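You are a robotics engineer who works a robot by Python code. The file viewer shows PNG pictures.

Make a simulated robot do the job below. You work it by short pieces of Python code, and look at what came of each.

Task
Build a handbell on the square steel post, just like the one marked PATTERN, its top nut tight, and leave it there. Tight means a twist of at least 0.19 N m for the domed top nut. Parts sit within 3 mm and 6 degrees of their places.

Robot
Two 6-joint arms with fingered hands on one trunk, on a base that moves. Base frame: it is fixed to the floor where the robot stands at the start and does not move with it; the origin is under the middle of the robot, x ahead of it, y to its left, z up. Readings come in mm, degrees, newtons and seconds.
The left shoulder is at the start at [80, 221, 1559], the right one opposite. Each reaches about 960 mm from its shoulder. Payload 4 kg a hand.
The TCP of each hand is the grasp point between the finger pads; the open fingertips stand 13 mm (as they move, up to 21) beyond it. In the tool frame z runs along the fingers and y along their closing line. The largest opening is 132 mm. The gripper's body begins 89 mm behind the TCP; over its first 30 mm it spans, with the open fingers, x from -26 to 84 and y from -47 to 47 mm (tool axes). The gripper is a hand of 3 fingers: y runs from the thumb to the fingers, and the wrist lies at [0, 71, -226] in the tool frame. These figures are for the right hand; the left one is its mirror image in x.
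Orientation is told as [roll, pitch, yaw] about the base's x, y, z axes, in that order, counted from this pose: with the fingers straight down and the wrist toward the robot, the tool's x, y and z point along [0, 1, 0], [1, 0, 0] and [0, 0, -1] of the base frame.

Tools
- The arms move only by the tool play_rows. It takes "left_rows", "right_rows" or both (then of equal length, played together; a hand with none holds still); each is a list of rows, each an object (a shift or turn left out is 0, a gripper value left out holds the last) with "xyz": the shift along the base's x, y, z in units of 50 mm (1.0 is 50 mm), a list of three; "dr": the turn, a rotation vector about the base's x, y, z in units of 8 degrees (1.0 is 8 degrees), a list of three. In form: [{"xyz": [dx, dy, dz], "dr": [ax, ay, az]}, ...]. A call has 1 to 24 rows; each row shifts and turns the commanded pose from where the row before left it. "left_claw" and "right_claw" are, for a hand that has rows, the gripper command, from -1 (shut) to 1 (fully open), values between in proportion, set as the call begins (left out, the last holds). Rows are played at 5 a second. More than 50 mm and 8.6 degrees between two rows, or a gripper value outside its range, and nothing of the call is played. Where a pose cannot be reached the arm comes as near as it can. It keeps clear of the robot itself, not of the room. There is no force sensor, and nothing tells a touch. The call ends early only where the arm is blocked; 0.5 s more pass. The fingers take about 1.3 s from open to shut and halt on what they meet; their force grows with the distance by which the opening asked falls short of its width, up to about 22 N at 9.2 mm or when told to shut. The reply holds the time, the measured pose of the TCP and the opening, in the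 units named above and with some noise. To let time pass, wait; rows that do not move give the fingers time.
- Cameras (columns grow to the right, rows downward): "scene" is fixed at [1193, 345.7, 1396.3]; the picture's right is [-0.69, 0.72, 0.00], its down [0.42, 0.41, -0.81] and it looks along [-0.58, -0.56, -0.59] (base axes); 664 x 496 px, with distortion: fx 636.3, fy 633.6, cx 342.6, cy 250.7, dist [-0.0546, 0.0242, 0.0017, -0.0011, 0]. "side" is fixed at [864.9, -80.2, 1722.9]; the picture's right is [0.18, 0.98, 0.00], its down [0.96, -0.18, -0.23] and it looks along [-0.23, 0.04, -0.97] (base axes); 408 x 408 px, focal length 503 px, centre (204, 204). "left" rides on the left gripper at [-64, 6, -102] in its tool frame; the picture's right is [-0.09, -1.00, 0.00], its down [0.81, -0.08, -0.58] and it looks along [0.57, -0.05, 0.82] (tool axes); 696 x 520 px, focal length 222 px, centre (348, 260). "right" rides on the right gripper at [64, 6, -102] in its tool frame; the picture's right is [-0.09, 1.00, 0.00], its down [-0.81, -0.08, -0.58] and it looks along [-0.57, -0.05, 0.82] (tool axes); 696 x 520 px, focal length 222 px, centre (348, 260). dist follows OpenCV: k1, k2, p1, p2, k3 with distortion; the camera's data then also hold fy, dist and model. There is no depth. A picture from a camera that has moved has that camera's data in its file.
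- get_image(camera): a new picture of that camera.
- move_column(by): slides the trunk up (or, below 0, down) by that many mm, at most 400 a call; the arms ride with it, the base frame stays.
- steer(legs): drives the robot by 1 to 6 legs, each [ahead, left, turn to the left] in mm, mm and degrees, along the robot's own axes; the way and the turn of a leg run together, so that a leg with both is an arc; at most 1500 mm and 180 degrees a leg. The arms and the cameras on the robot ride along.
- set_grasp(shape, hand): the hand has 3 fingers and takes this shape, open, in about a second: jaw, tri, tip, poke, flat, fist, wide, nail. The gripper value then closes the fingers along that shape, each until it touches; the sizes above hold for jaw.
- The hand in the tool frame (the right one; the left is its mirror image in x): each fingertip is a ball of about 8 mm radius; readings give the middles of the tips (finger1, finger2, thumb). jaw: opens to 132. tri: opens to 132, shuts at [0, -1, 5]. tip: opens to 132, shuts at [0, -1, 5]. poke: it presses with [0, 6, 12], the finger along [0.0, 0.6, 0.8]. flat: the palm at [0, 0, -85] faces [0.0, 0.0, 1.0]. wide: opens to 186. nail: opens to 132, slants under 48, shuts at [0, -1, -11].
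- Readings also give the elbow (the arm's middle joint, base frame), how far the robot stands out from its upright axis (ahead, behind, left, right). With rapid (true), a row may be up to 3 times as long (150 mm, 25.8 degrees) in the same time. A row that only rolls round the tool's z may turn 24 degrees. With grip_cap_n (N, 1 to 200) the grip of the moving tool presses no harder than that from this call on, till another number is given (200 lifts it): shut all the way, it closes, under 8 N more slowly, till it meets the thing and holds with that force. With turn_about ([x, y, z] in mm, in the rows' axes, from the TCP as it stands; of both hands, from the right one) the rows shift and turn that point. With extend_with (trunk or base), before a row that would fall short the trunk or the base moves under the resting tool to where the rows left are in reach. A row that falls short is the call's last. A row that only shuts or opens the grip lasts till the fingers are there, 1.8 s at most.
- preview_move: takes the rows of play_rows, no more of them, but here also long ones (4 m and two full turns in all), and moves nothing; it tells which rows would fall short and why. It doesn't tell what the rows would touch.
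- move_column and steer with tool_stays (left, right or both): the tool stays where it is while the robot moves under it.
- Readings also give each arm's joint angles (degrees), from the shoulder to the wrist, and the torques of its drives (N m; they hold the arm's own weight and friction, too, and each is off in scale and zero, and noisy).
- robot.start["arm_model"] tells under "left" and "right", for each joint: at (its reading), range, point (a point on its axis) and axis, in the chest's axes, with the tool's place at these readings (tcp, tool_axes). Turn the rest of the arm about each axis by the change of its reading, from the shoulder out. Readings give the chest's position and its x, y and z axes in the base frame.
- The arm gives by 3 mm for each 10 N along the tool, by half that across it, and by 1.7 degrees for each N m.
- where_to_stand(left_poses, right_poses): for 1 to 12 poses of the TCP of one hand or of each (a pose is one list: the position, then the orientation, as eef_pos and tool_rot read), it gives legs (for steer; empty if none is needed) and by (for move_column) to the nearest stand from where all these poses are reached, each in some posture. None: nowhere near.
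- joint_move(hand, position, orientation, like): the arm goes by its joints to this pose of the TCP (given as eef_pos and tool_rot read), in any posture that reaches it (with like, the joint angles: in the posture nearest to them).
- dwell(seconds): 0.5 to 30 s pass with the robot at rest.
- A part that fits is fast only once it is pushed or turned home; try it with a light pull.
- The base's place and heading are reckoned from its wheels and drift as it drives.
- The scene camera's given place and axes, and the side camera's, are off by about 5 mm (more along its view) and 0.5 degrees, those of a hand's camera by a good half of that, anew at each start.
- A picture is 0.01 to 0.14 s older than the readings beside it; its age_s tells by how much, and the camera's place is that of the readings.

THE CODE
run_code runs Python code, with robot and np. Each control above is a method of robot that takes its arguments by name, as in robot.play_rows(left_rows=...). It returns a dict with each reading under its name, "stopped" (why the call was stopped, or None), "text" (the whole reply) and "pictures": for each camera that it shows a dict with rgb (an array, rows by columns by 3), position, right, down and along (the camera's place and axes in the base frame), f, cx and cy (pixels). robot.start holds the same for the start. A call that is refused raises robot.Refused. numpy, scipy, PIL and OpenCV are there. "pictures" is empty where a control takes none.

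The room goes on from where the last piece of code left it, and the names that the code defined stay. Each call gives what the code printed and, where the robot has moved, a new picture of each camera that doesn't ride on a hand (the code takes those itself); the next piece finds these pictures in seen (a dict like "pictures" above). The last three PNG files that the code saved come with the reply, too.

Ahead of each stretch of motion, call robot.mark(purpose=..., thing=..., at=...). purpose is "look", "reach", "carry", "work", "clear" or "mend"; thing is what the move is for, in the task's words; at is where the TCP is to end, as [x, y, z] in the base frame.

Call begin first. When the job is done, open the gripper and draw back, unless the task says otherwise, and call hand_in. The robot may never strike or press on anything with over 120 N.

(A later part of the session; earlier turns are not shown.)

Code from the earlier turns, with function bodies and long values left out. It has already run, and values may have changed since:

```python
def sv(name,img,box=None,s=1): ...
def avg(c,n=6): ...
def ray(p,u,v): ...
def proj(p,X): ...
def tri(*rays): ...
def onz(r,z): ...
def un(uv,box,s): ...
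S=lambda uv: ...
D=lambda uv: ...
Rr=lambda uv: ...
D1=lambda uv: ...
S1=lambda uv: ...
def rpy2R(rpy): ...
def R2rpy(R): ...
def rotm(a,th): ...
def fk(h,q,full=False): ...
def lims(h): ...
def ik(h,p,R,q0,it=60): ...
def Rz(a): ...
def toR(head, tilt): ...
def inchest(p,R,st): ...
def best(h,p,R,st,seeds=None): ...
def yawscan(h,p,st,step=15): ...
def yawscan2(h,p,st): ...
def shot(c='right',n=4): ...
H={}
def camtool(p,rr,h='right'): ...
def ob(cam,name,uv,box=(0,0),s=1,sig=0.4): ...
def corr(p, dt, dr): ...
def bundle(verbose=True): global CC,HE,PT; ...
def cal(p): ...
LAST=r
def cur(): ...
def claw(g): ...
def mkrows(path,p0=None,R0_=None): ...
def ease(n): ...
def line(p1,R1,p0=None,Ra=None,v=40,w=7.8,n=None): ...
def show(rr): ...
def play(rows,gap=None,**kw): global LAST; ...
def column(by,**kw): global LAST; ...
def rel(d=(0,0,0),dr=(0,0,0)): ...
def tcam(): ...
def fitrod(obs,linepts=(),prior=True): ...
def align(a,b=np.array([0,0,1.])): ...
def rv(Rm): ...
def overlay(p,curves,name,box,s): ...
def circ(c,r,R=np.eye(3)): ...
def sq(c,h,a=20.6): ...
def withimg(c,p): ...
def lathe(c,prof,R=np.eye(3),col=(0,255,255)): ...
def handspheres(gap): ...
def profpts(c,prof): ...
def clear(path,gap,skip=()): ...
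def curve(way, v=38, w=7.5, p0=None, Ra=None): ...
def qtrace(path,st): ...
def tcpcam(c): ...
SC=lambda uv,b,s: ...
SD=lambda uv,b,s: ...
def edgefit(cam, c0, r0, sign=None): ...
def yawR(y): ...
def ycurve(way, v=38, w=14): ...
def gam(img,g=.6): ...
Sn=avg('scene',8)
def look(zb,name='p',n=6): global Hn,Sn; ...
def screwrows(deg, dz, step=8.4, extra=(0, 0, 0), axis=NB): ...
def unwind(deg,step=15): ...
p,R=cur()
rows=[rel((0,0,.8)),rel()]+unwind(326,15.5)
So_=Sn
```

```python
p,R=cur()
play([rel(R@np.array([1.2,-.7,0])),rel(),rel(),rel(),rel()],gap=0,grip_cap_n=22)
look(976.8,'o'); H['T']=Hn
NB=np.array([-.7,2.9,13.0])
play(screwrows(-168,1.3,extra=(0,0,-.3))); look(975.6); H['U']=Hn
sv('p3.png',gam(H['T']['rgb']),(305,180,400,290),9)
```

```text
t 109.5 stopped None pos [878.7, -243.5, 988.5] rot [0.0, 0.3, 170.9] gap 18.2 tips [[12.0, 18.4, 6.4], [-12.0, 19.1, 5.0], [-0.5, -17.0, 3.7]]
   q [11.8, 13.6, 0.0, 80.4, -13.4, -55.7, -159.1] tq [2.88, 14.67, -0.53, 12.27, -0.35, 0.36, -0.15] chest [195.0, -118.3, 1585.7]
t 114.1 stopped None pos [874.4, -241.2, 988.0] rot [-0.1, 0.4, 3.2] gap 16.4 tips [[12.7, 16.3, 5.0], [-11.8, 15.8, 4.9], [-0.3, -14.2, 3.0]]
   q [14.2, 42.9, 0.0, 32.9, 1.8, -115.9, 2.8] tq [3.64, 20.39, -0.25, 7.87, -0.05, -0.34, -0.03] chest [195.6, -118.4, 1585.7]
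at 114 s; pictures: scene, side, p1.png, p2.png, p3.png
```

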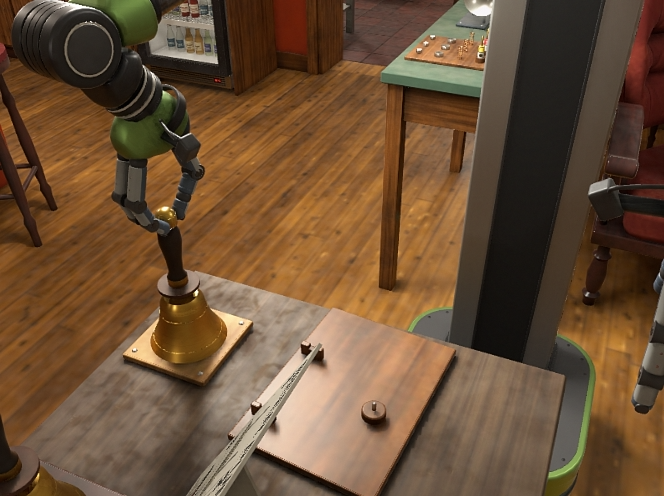

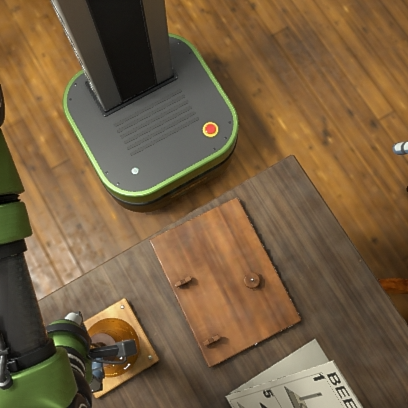

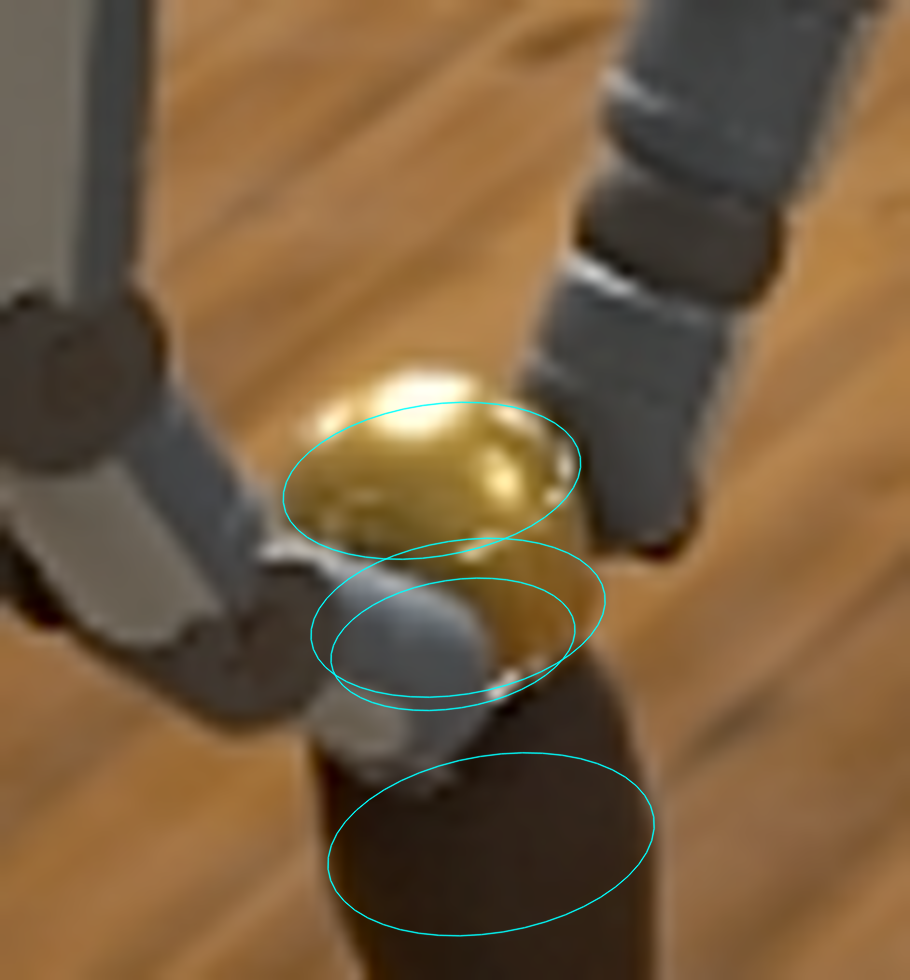

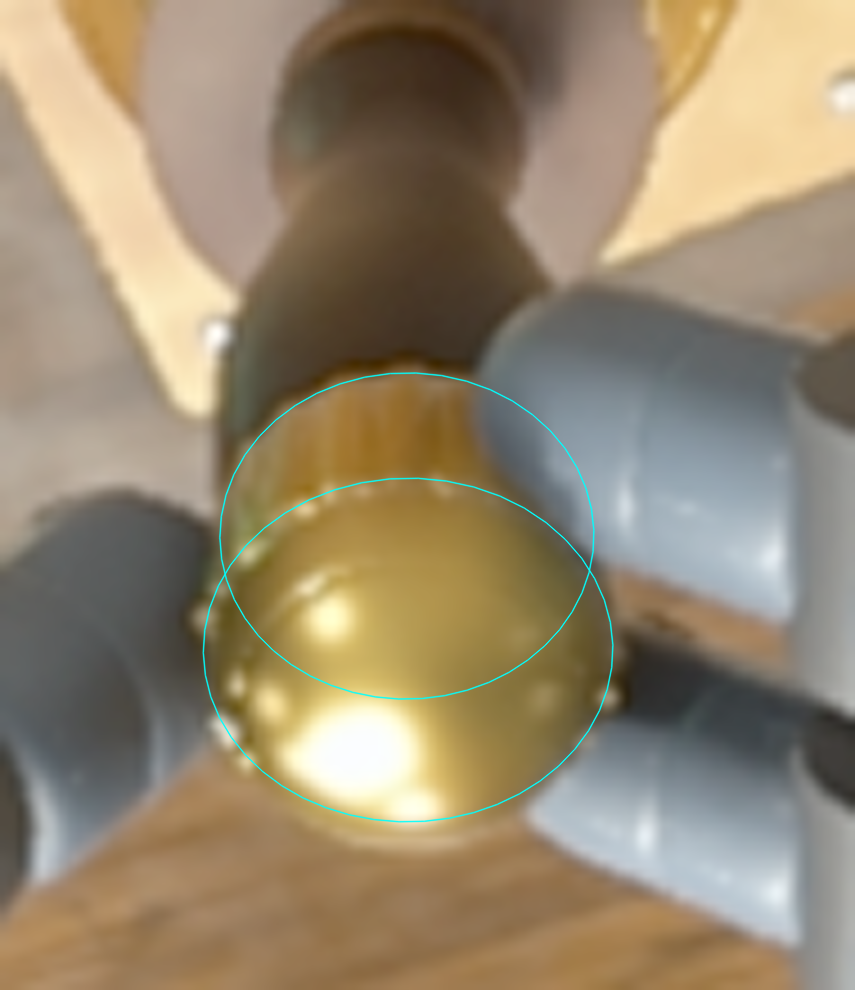

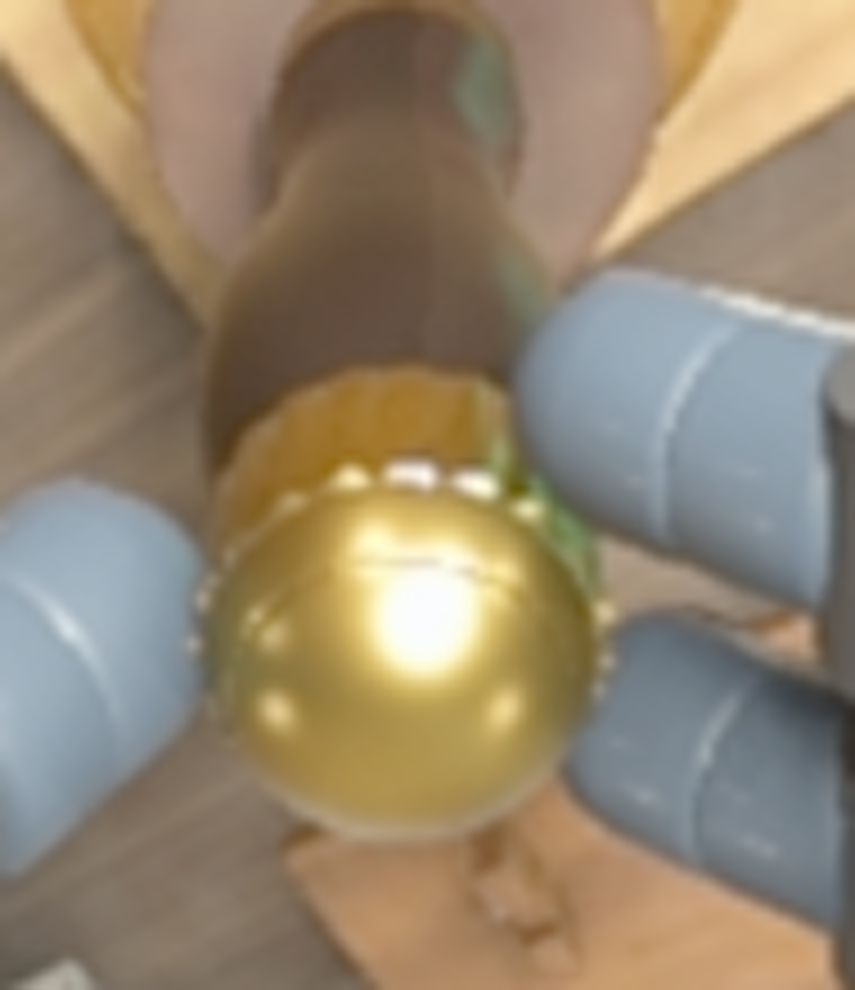

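```python
play(screwrows(-162,1.2)); look(974.4); H['V']=Hn
```

```text
t 118.6 stopped None pos [879.3, -241.6, 986.8] rot [-0.1, 0.0, -159.1] gap 16.4 tips [[12.7, 16.3, 5.0], [-11.8, 15.8, 4.9], [-0.3, -14.2, 3.0]]
   q [16.1, 14.0, 0.0, 79.5, 13.3, -55.3, 159.1] tq [2.78, 12.73, -1.01, 10.24, -0.08, 0.31, 0.02] chest [194.0, -118.0, 1585.5]
at 119 s; pictures: scene, side, p1.png, p2.png
```

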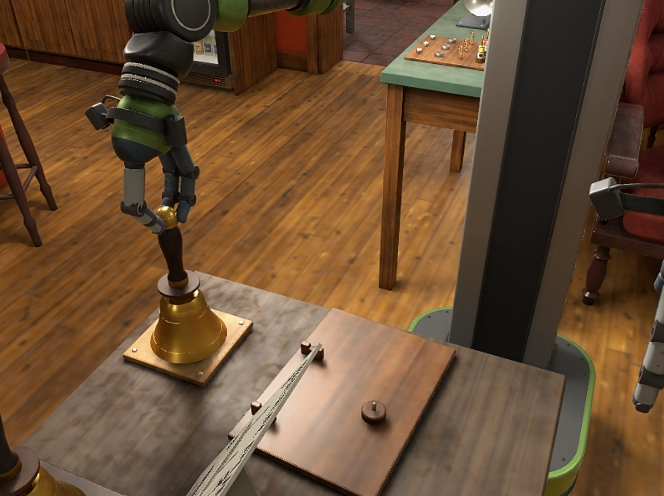

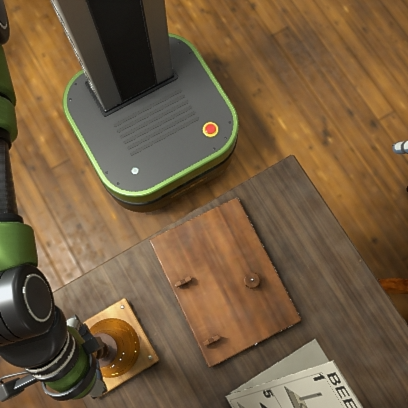

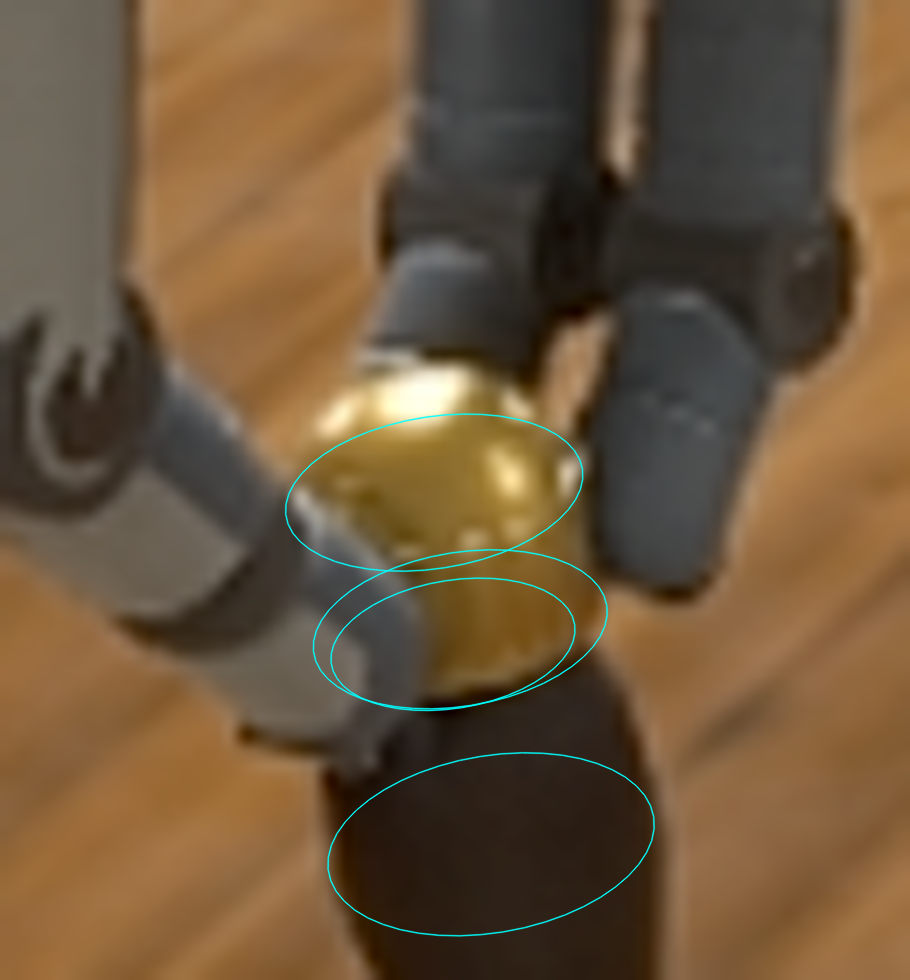

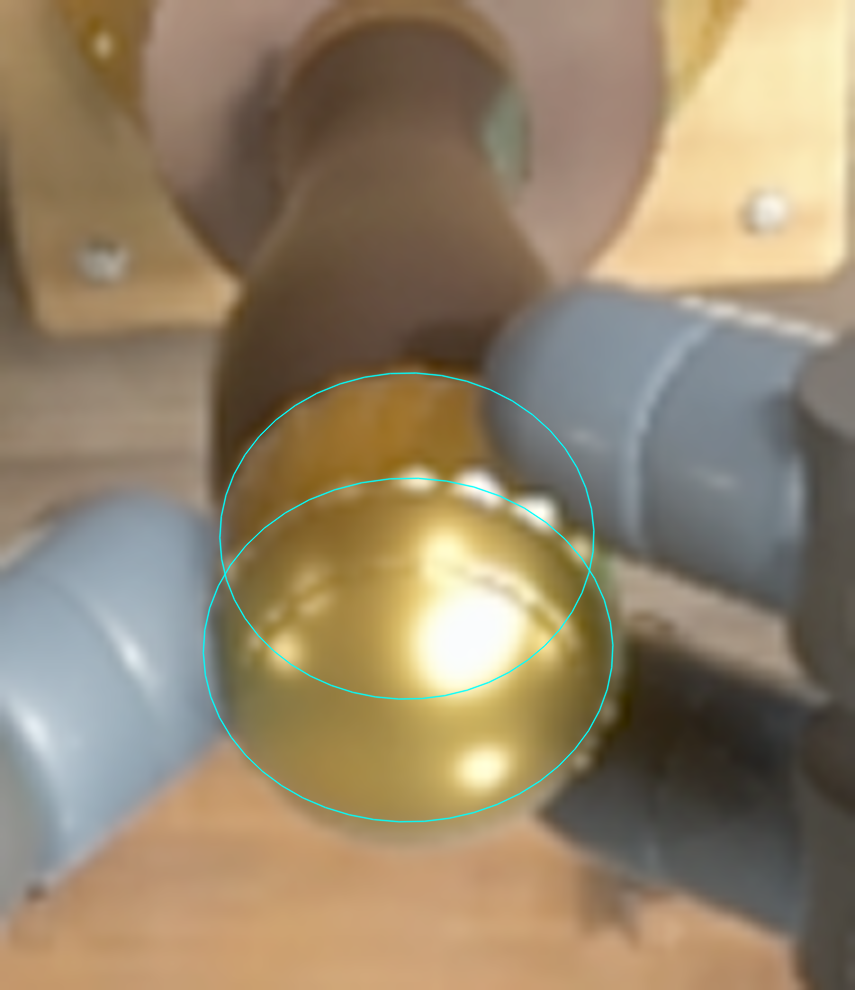

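```python
play([rel()],gap=56)
look(975.4,'o'); So_=Sn
play(unwind(330,15)); look(975.4); S_2=Sn
sv('p3.png',gam(So_['rgb'],.75),(135,180,200,250),14)
```

```text
t 120.0 stopped None pos [880.0, -242.1, 984.0] rot [-0.2, 0.0, -159.0] gap 56.1 tips [[11.4, 36.6, 5.9], [-11.7, 34.9, 5.3], [-0.1, -36.8, 3.6]]
   q [16.2, 14.0, 0.0, 79.3, 13.5, -55.2, 158.9] tq [3.37, 15.96, -1.35, 11.7, 0.07, 0.18, -0.03] chest [194.3, -117.5, 1586.3]
t 125.0 stopped None pos [879.7, -241.6, 983.7] rot [0.0, -0.2, 171.2] gap 56.1 tips [[11.4, 36.6, 5.9], [-11.7, 34.9, 5.3], [-0.1, -36.8, 3.6]]
   q [11.7, 13.9, 0.0, 79.4, -13.3, -55.2, -159.0] tq [2.76, 14.75, -0.86, 11.51, -0.39, 0.15, -0.02] chest [194.4, -117.5, 1586.3]
at 125 s; pictures: scene, side, p1.png, p2.png, p3.png
```

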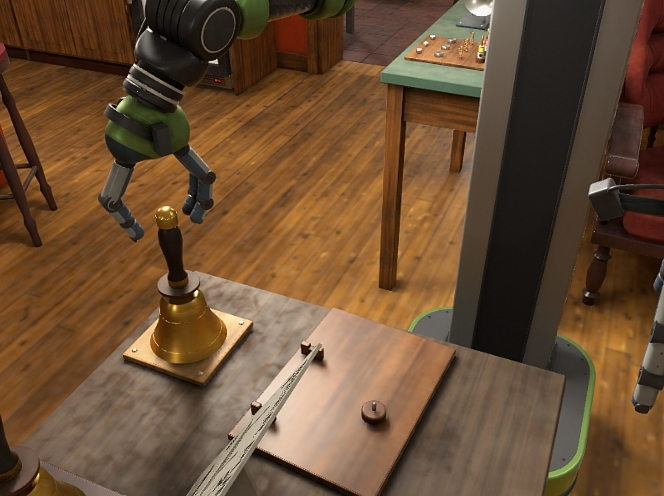

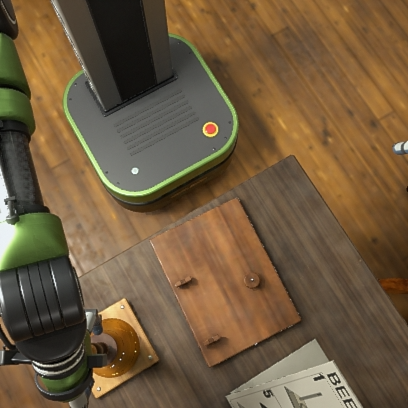

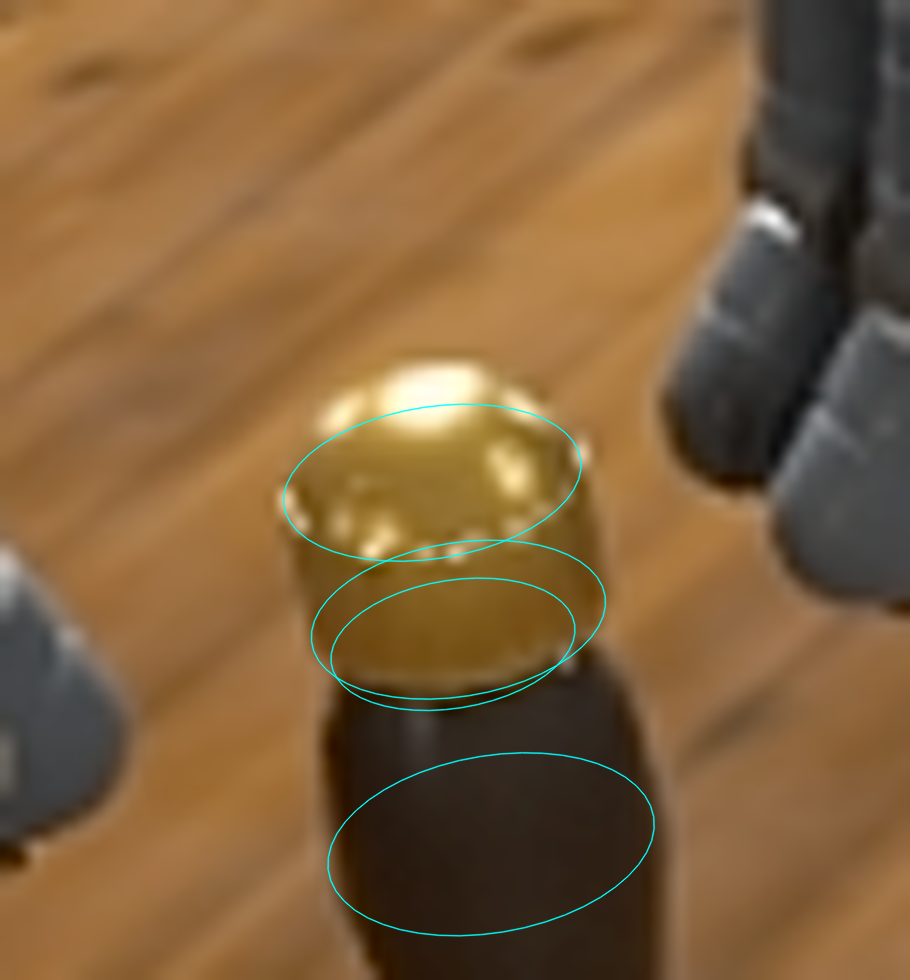

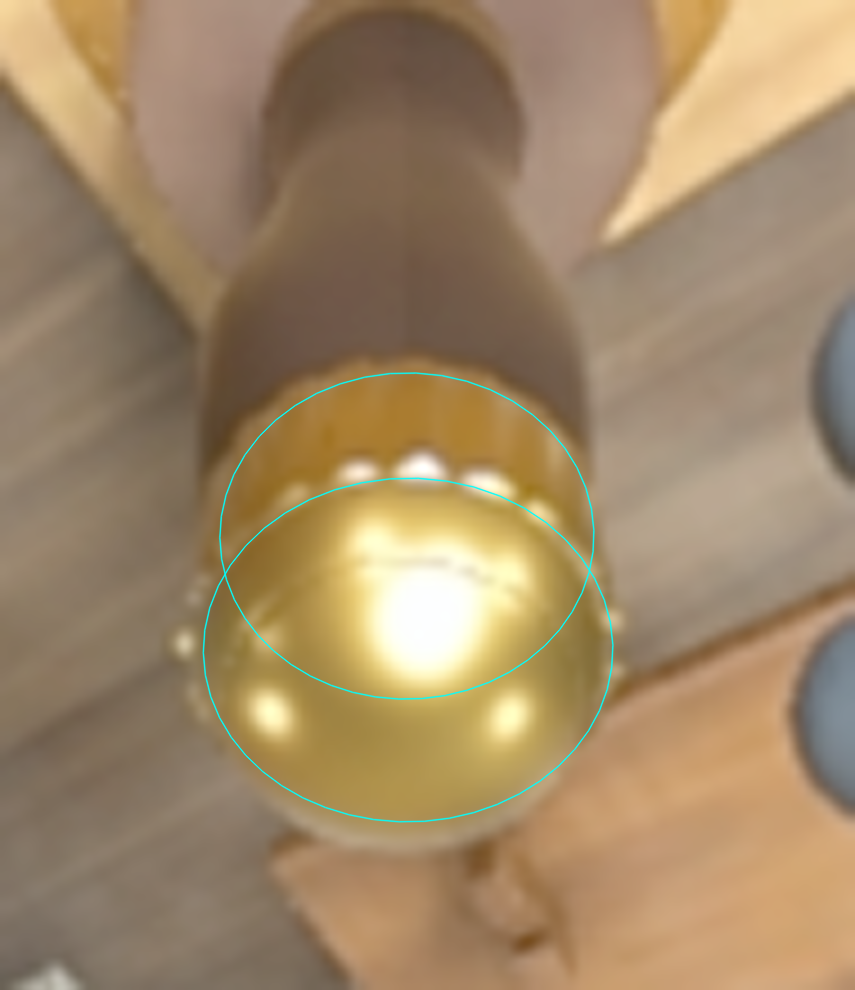

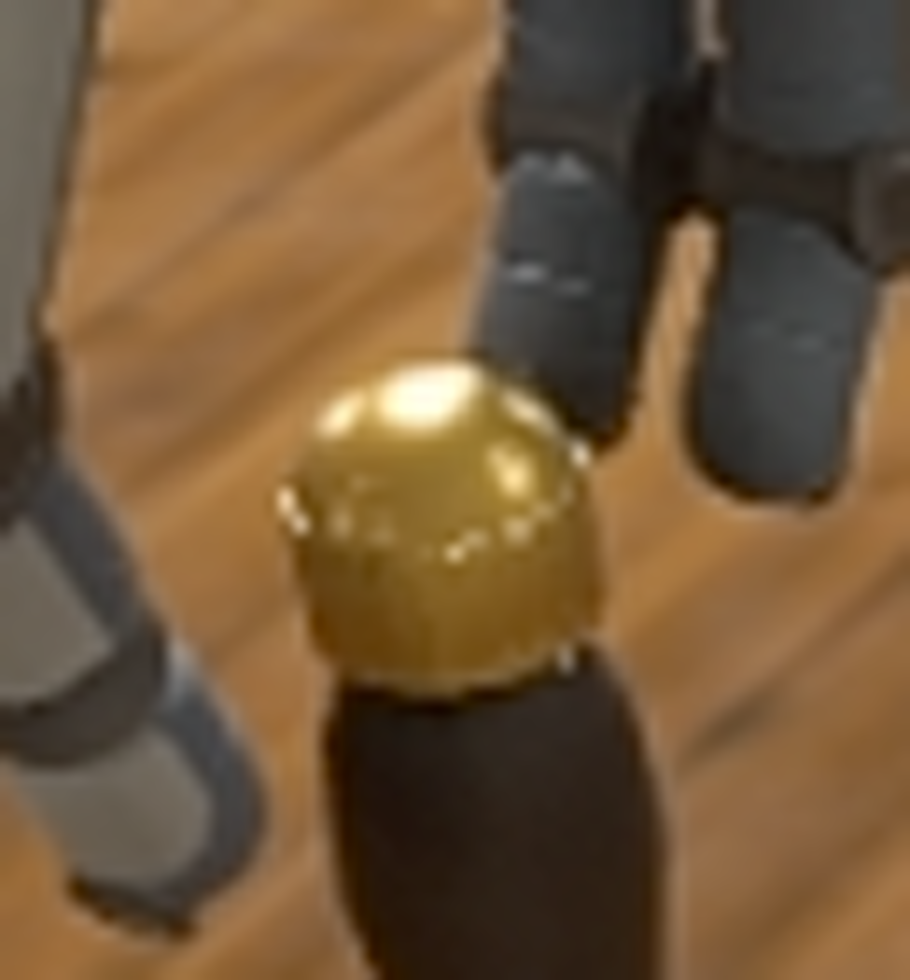

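```python
import inspect
print(cur())
print({k:v for k,v in LAST.items() if k not in('pictures','text')})
```

```text
(array([ 879.7, -241.6,  983.7]), array([[-0.15, -0.99, -0.  ],
       [-0.99,  0.15,  0.  ],
       [ 0.  ,  0.  , -1.  ]]))
{'stopped': None, 'time': 125.0, 'left_eef_pos': [741.8, 279.8, 1042.1], 'left_tool_rot': [0.0, 0.2, 20.1], 'left_finger_gap': 131.9, 'left_shape': 'jaw', 'left_fingertips': [[-11.7, 74.2, 3.8], [11.9, 73.9, 4.2], [-0.1, -74.6, 3.6]], 'left_joint angles': [-3.0, 52.7, 0.0, 23.3, 2.1, -116.1, 3.2], 'left_joint torques': [-0.96, 21.99, -1.7, 7.2, 0.21, -0.65, -0.07], 'left_elbow': [495.0, 210.6, 1386.4], 'right_eef_pos': [879.7, -241.6, 983.7], 'right_tool_rot': [0.0, -0.2, 171.2], 'right_finger_gap': 56.1, 'right_shape': 'jaw', 'right_fingertips': [[11.4, 36.6, 5.9], [-11.7, 34.9, 5.3], [-0.1, -36.8, 3.6]], 'right_joint angles': [11.7, 13.9, 0.0, 79.4, -13.3, -55.2, -159.0], 'right_joint torques': [2.76, 14.75, -0.86, 11.51, -0.39, 0.15, -0.02], 'right_elbow': [466.0, -279.6, 1228.3], "right joints allow a turn about the tool's z of": [340.0, -10.0], 'trunk travel left (down, up)': [-839.0, 1.0], 'robot x, y, heading': [190.4, -117.3, 19.9], 'stands out': [784.0, 290.0, 295.0, 430.0], 'chest position': [194.4, -117.5, 1586.3], 'chest axes': [[0.9398, 0.3418, -0.0034], [-0.3418, 0.9398, 0.0004], [0.0033, 0.0008, 1.0]]}
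at 125 s; pictures: none, as the robot has not moved
```

```python
robot.mark(purpose='work',thing='domed top nut',at=[876,-243,985])
play([rel((0,0,2)),rel(),rel(),rel(),rel()],gap=0,grip_cap_n=22)
print(LAST['right_finger_gap'],LAST['right_fingertips'])
play(screwrows(-168,0.6))
print(LAST['right_joint torques'])
look(975.0)
```

```text
t 126.6 stopped None pos [879.1, -241.1, 986.0] rot [0.0, -0.1, 171.0] gap 23.6 tips [[12.1, 19.6, 5.3], [-11.8, 19.5, 5.2], [0.5, -20.1, 4.5]]
   q [11.7, 13.9, 0.0, 79.7, -13.3, -55.6, -158.9] tq [2.85, 15.04, -0.65, 11.39, -0.3, 0.3, -0.06] chest [194.1, -117.4, 1586.3]
23.6 [[12.1, 19.6, 5.3], [-11.8, 19.5, 5.2], [0.5, -20.1, 4.5]]
t 131.9 stopped None pos [873.9, -240.8, 985.8] rot [-0.1, 0.1, 3.2] gap 16.7 tips [[12.1, 19.6, 5.3], [-12.3, 14.5, 5.5], [0.4, -14.2, 2.7]]
   q [14.0, 42.0, 0.0, 34.3, 2.0, -116.1, 3.0] tq [1.37, 19.65, -1.17, 9.08, 0.6, -0.73, -0.16] chest [196.3, -119.4, 1586.4]
[1.37, 19.65, -1.17, 9.08, 0.6, -0.73, -0.16]
at 132 s; pictures: scene, side, p1.png, p2.png
```

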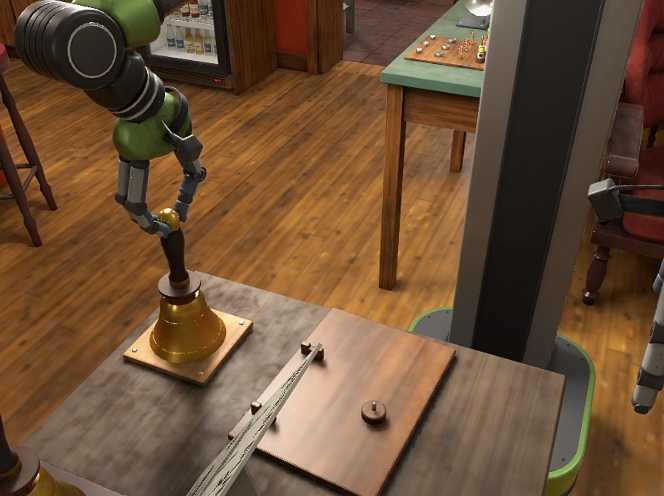

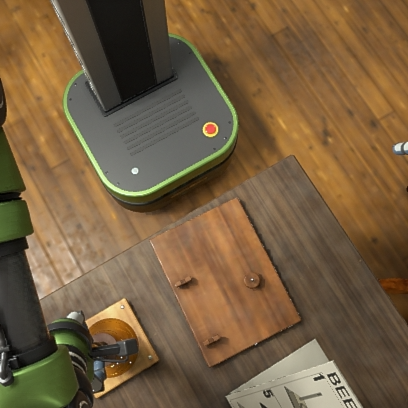

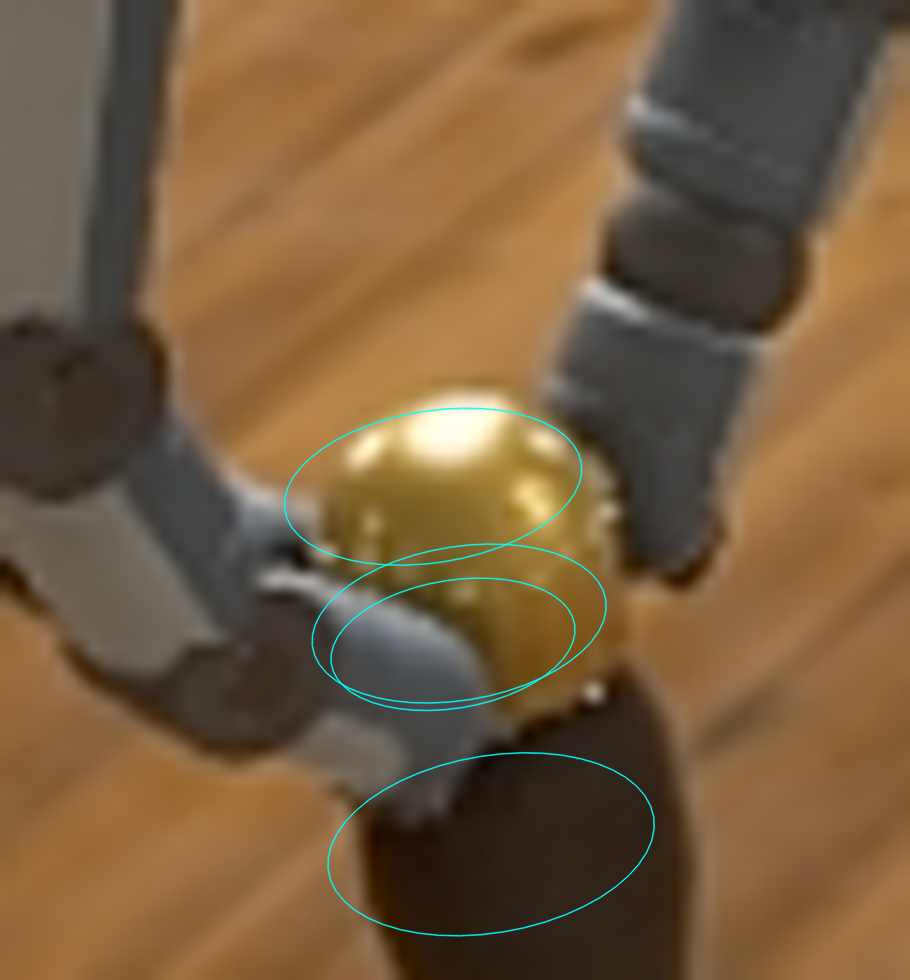

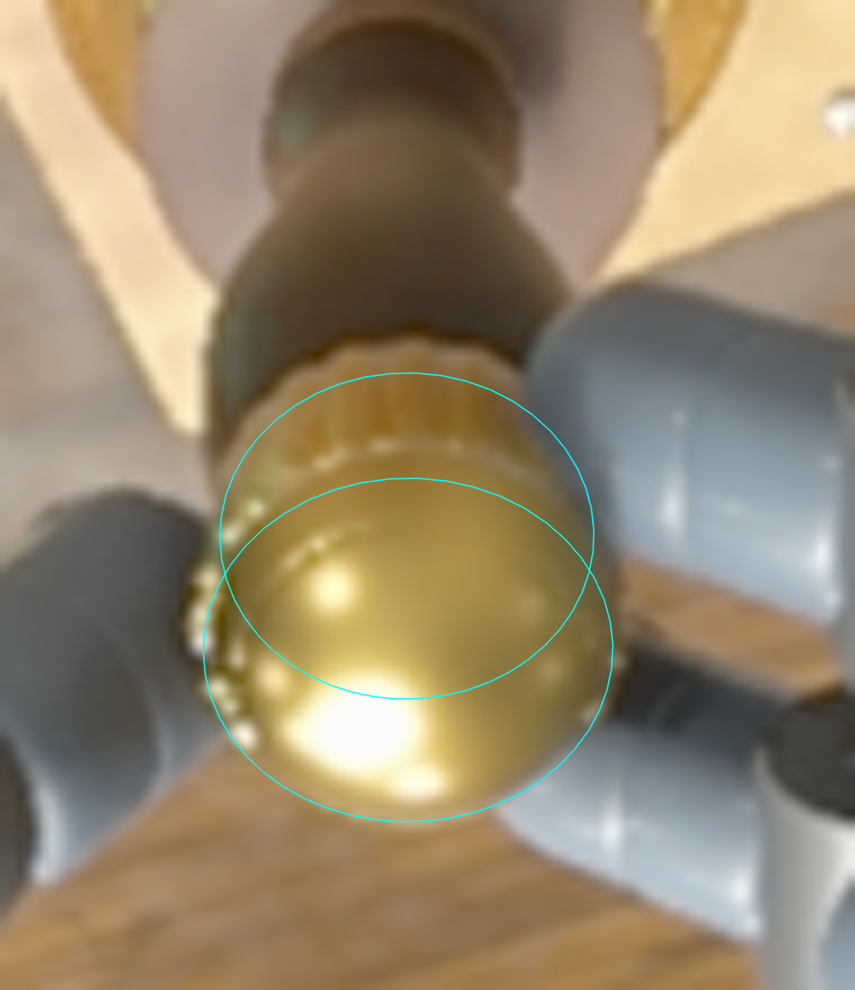

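```python
NB3=np.array([2.3,3.3,NB[2]])
play(screwrows(-162,0.6,extra=(-0.4,-2.2,0),axis=NB3))
print(LAST['right_joint torques'])
look(974.4)
```

```text
t 136.5 stopped None pos [876.4, -237.3, 986.3] rot [-0.1, 0.2, -158.9] gap 17.1 tips [[11.1, 17.8, 4.9], [-12.0, 15.1, 3.9], [0.4, -14.2, 2.7]]
   q [15.6, 13.3, 0.0, 80.4, 13.2, -55.3, 159.5] tq [2.46, 16.15, -0.92, 15.5, 0.17, 0.51, 0.02] chest [196.0, -119.5, 1586.4]
[2.46, 16.15, -0.92, 15.5, 0.17, 0.51, 0.02]
at 137 s; pictures: scene, side, p1.png, p2.png
```

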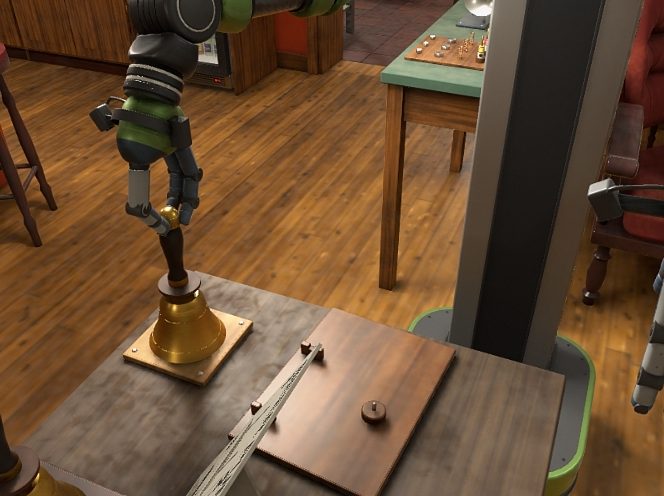

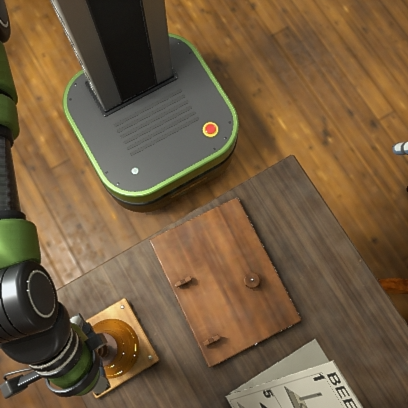

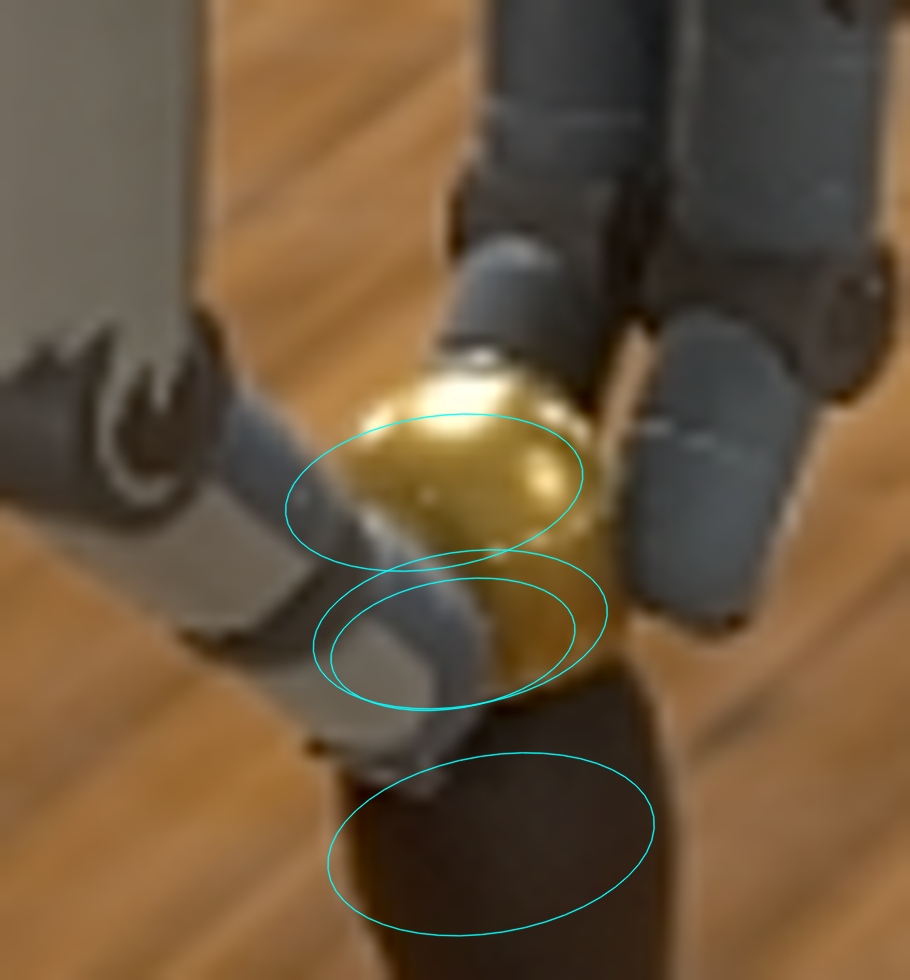

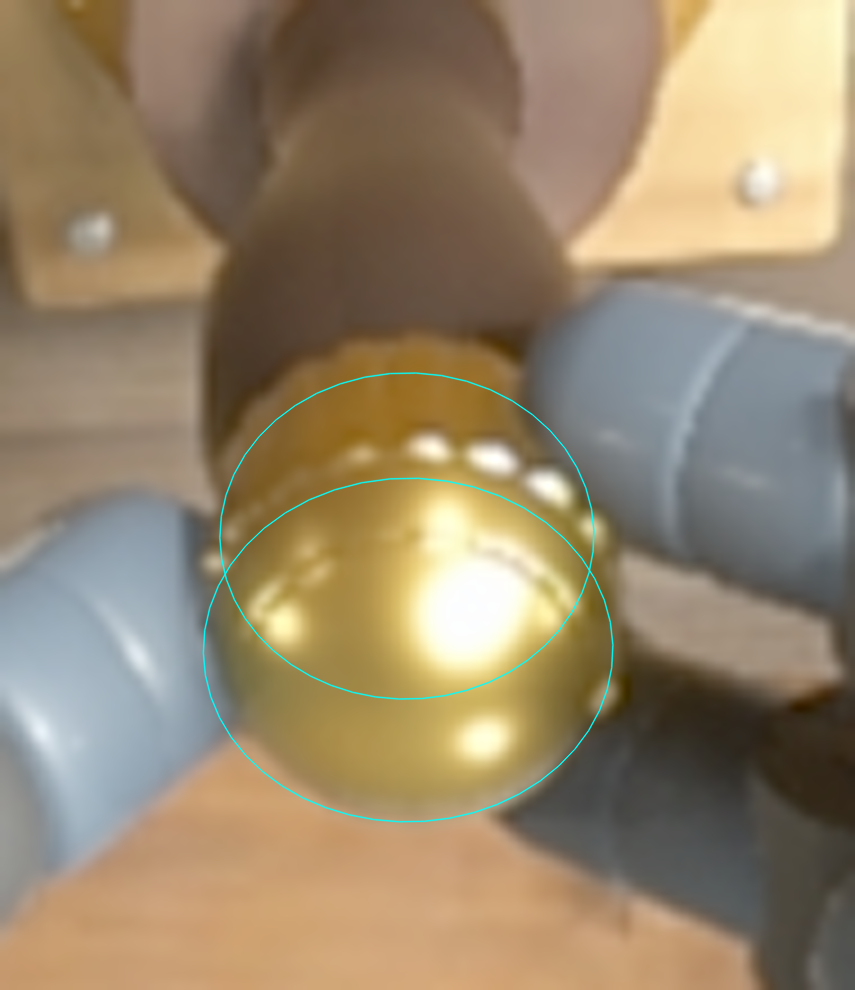

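```python
H3=Hn;S3=Sn
play([rel()],gap=56)
play(unwind(330,15))
look(974.4)
```

```text
t 138.6 stopped None pos [878.4, -236.3, 987.2] rot [0.0, 0.2, -158.9] gap 55.4 tips [[11.7, 35.9, 4.4], [-10.9, 35.9, 4.8], [0.2, -36.6, 4.3]]
   q [15.6, 13.5, 0.0, 80.2, 13.1, -55.3, 159.5] tq [3.06, 14.68, -0.64, 10.76, 0.09, 0.3, -0.16] chest [194.7, -117.5, 1586.2]
t 143.5 stopped None pos [878.6, -236.3, 987.1] rot [-0.1, 0.0, 171.3] gap 55.4 tips [[11.7, 35.9, 4.4], [-10.9, 35.9, 4.8], [0.2, -36.6, 4.3]]
   q [11.1, 13.6, 0.0, 80.1, -13.6, -55.5, -158.6] tq [3.63, 14.39, -0.83, 11.39, -0.37, 0.26, -0.07] chest [194.7, -117.4, 1586.2]
at 143 s; pictures: scene, side, p1.png, p2.png
```

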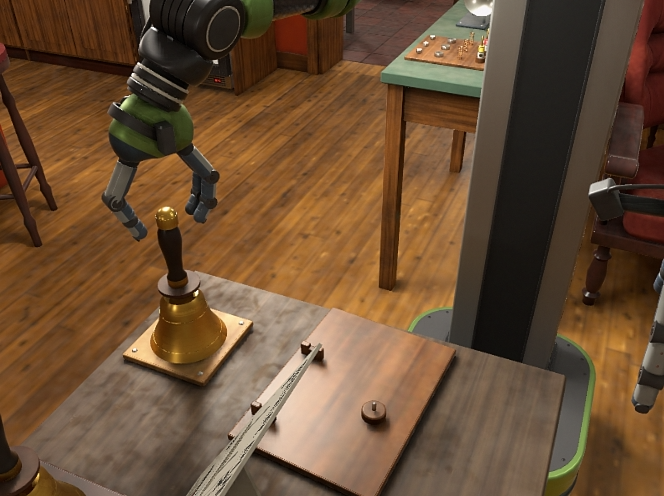

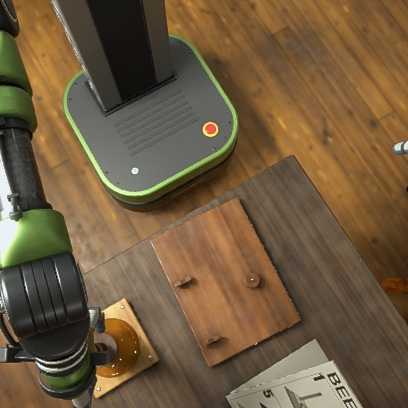

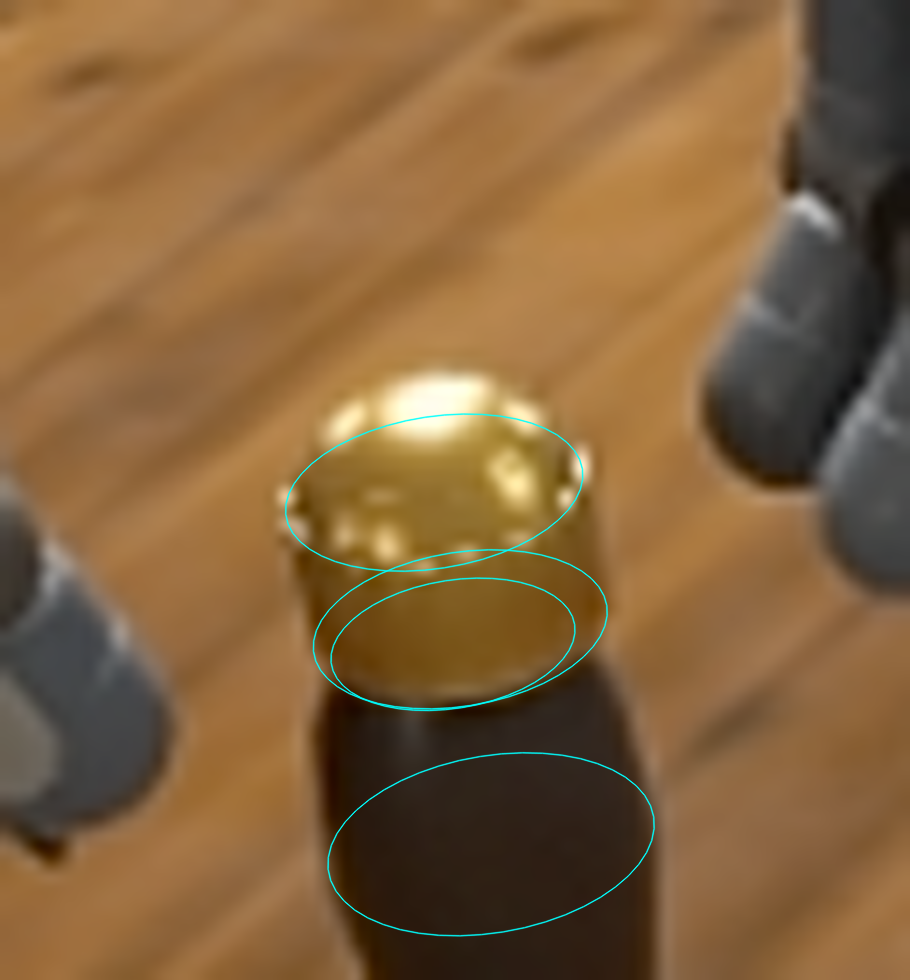

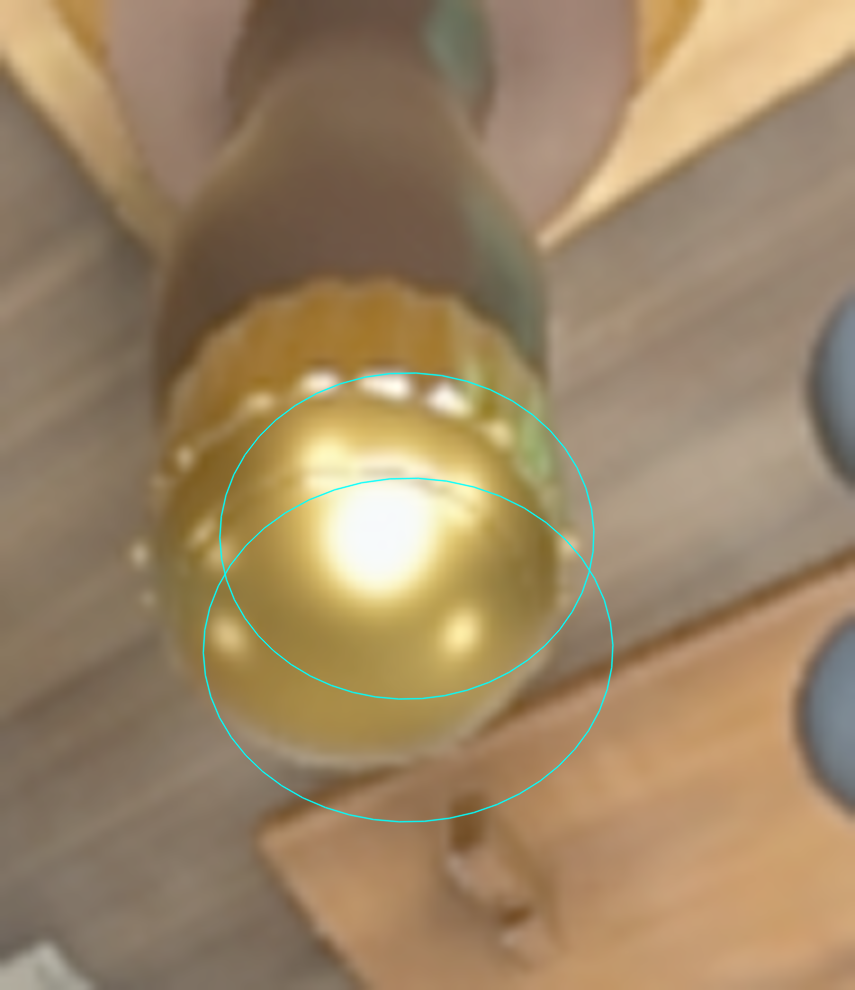

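```python
print(NB)
play([rel((0.9,-6.3,-0.5))])
play([rel(),rel(),rel(),rel(),rel()],gap=0,grip_cap_n=22)
Hc=shot(n=4)
play(screwrows(-168,0.6))
look(973.8)
```

```text
[-0.7  2.9 13. ]
t 144.1 stopped None pos [878.2, -242.8, 986.0] rot [-0.1, 0.0, 171.3] gap 55.4 tips [[11.7, 35.9, 4.4], [-10.9, 35.9, 4.8], [0.2, -36.6, 4.3]]
   q [11.9, 13.4, 0.0, 80.2, -13.0, -55.2, -159.3] tq [3.0, 13.85, -0.11, 10.65, -0.29, 0.29, -0.11] chest [194.7, -117.6, 1586.2]
t 148.0 stopped None pos [878.2, -242.8, 984.9] rot [-0.1, -0.2, 171.2] gap 18.2 tips [[12.4, 14.3, 5.9], [-12.0, 14.9, 5.0], [-0.7, -17.1, 2.9]]
   q [11.9, 13.6, 0.0, 79.9, -13.0, -55.4, -159.4] tq [3.25, 16.79, -1.16, 14.63, -0.61, 0.47, -0.09] chest [197.2, -118.1, 1585.5]
t 152.8 stopped None pos [873.6, -241.5, 985.2] rot [-0.1, -0.1, 3.0] gap 18.1 tips [[12.4, 14.3, 5.9], [-12.3, 13.9, 5.4], [-0.7, -17.1, 2.9]]
   q [14.2, 41.7, 0.0, 34.9, 1.8, -116.2, 2.9] tq [3.2, 22.99, -0.66, 11.12, 0.08, -0.89, -0.13] chest [196.2, -118.4, 1584.8]
at 153 s; pictures: scene, side, p1.png, p2.png
```

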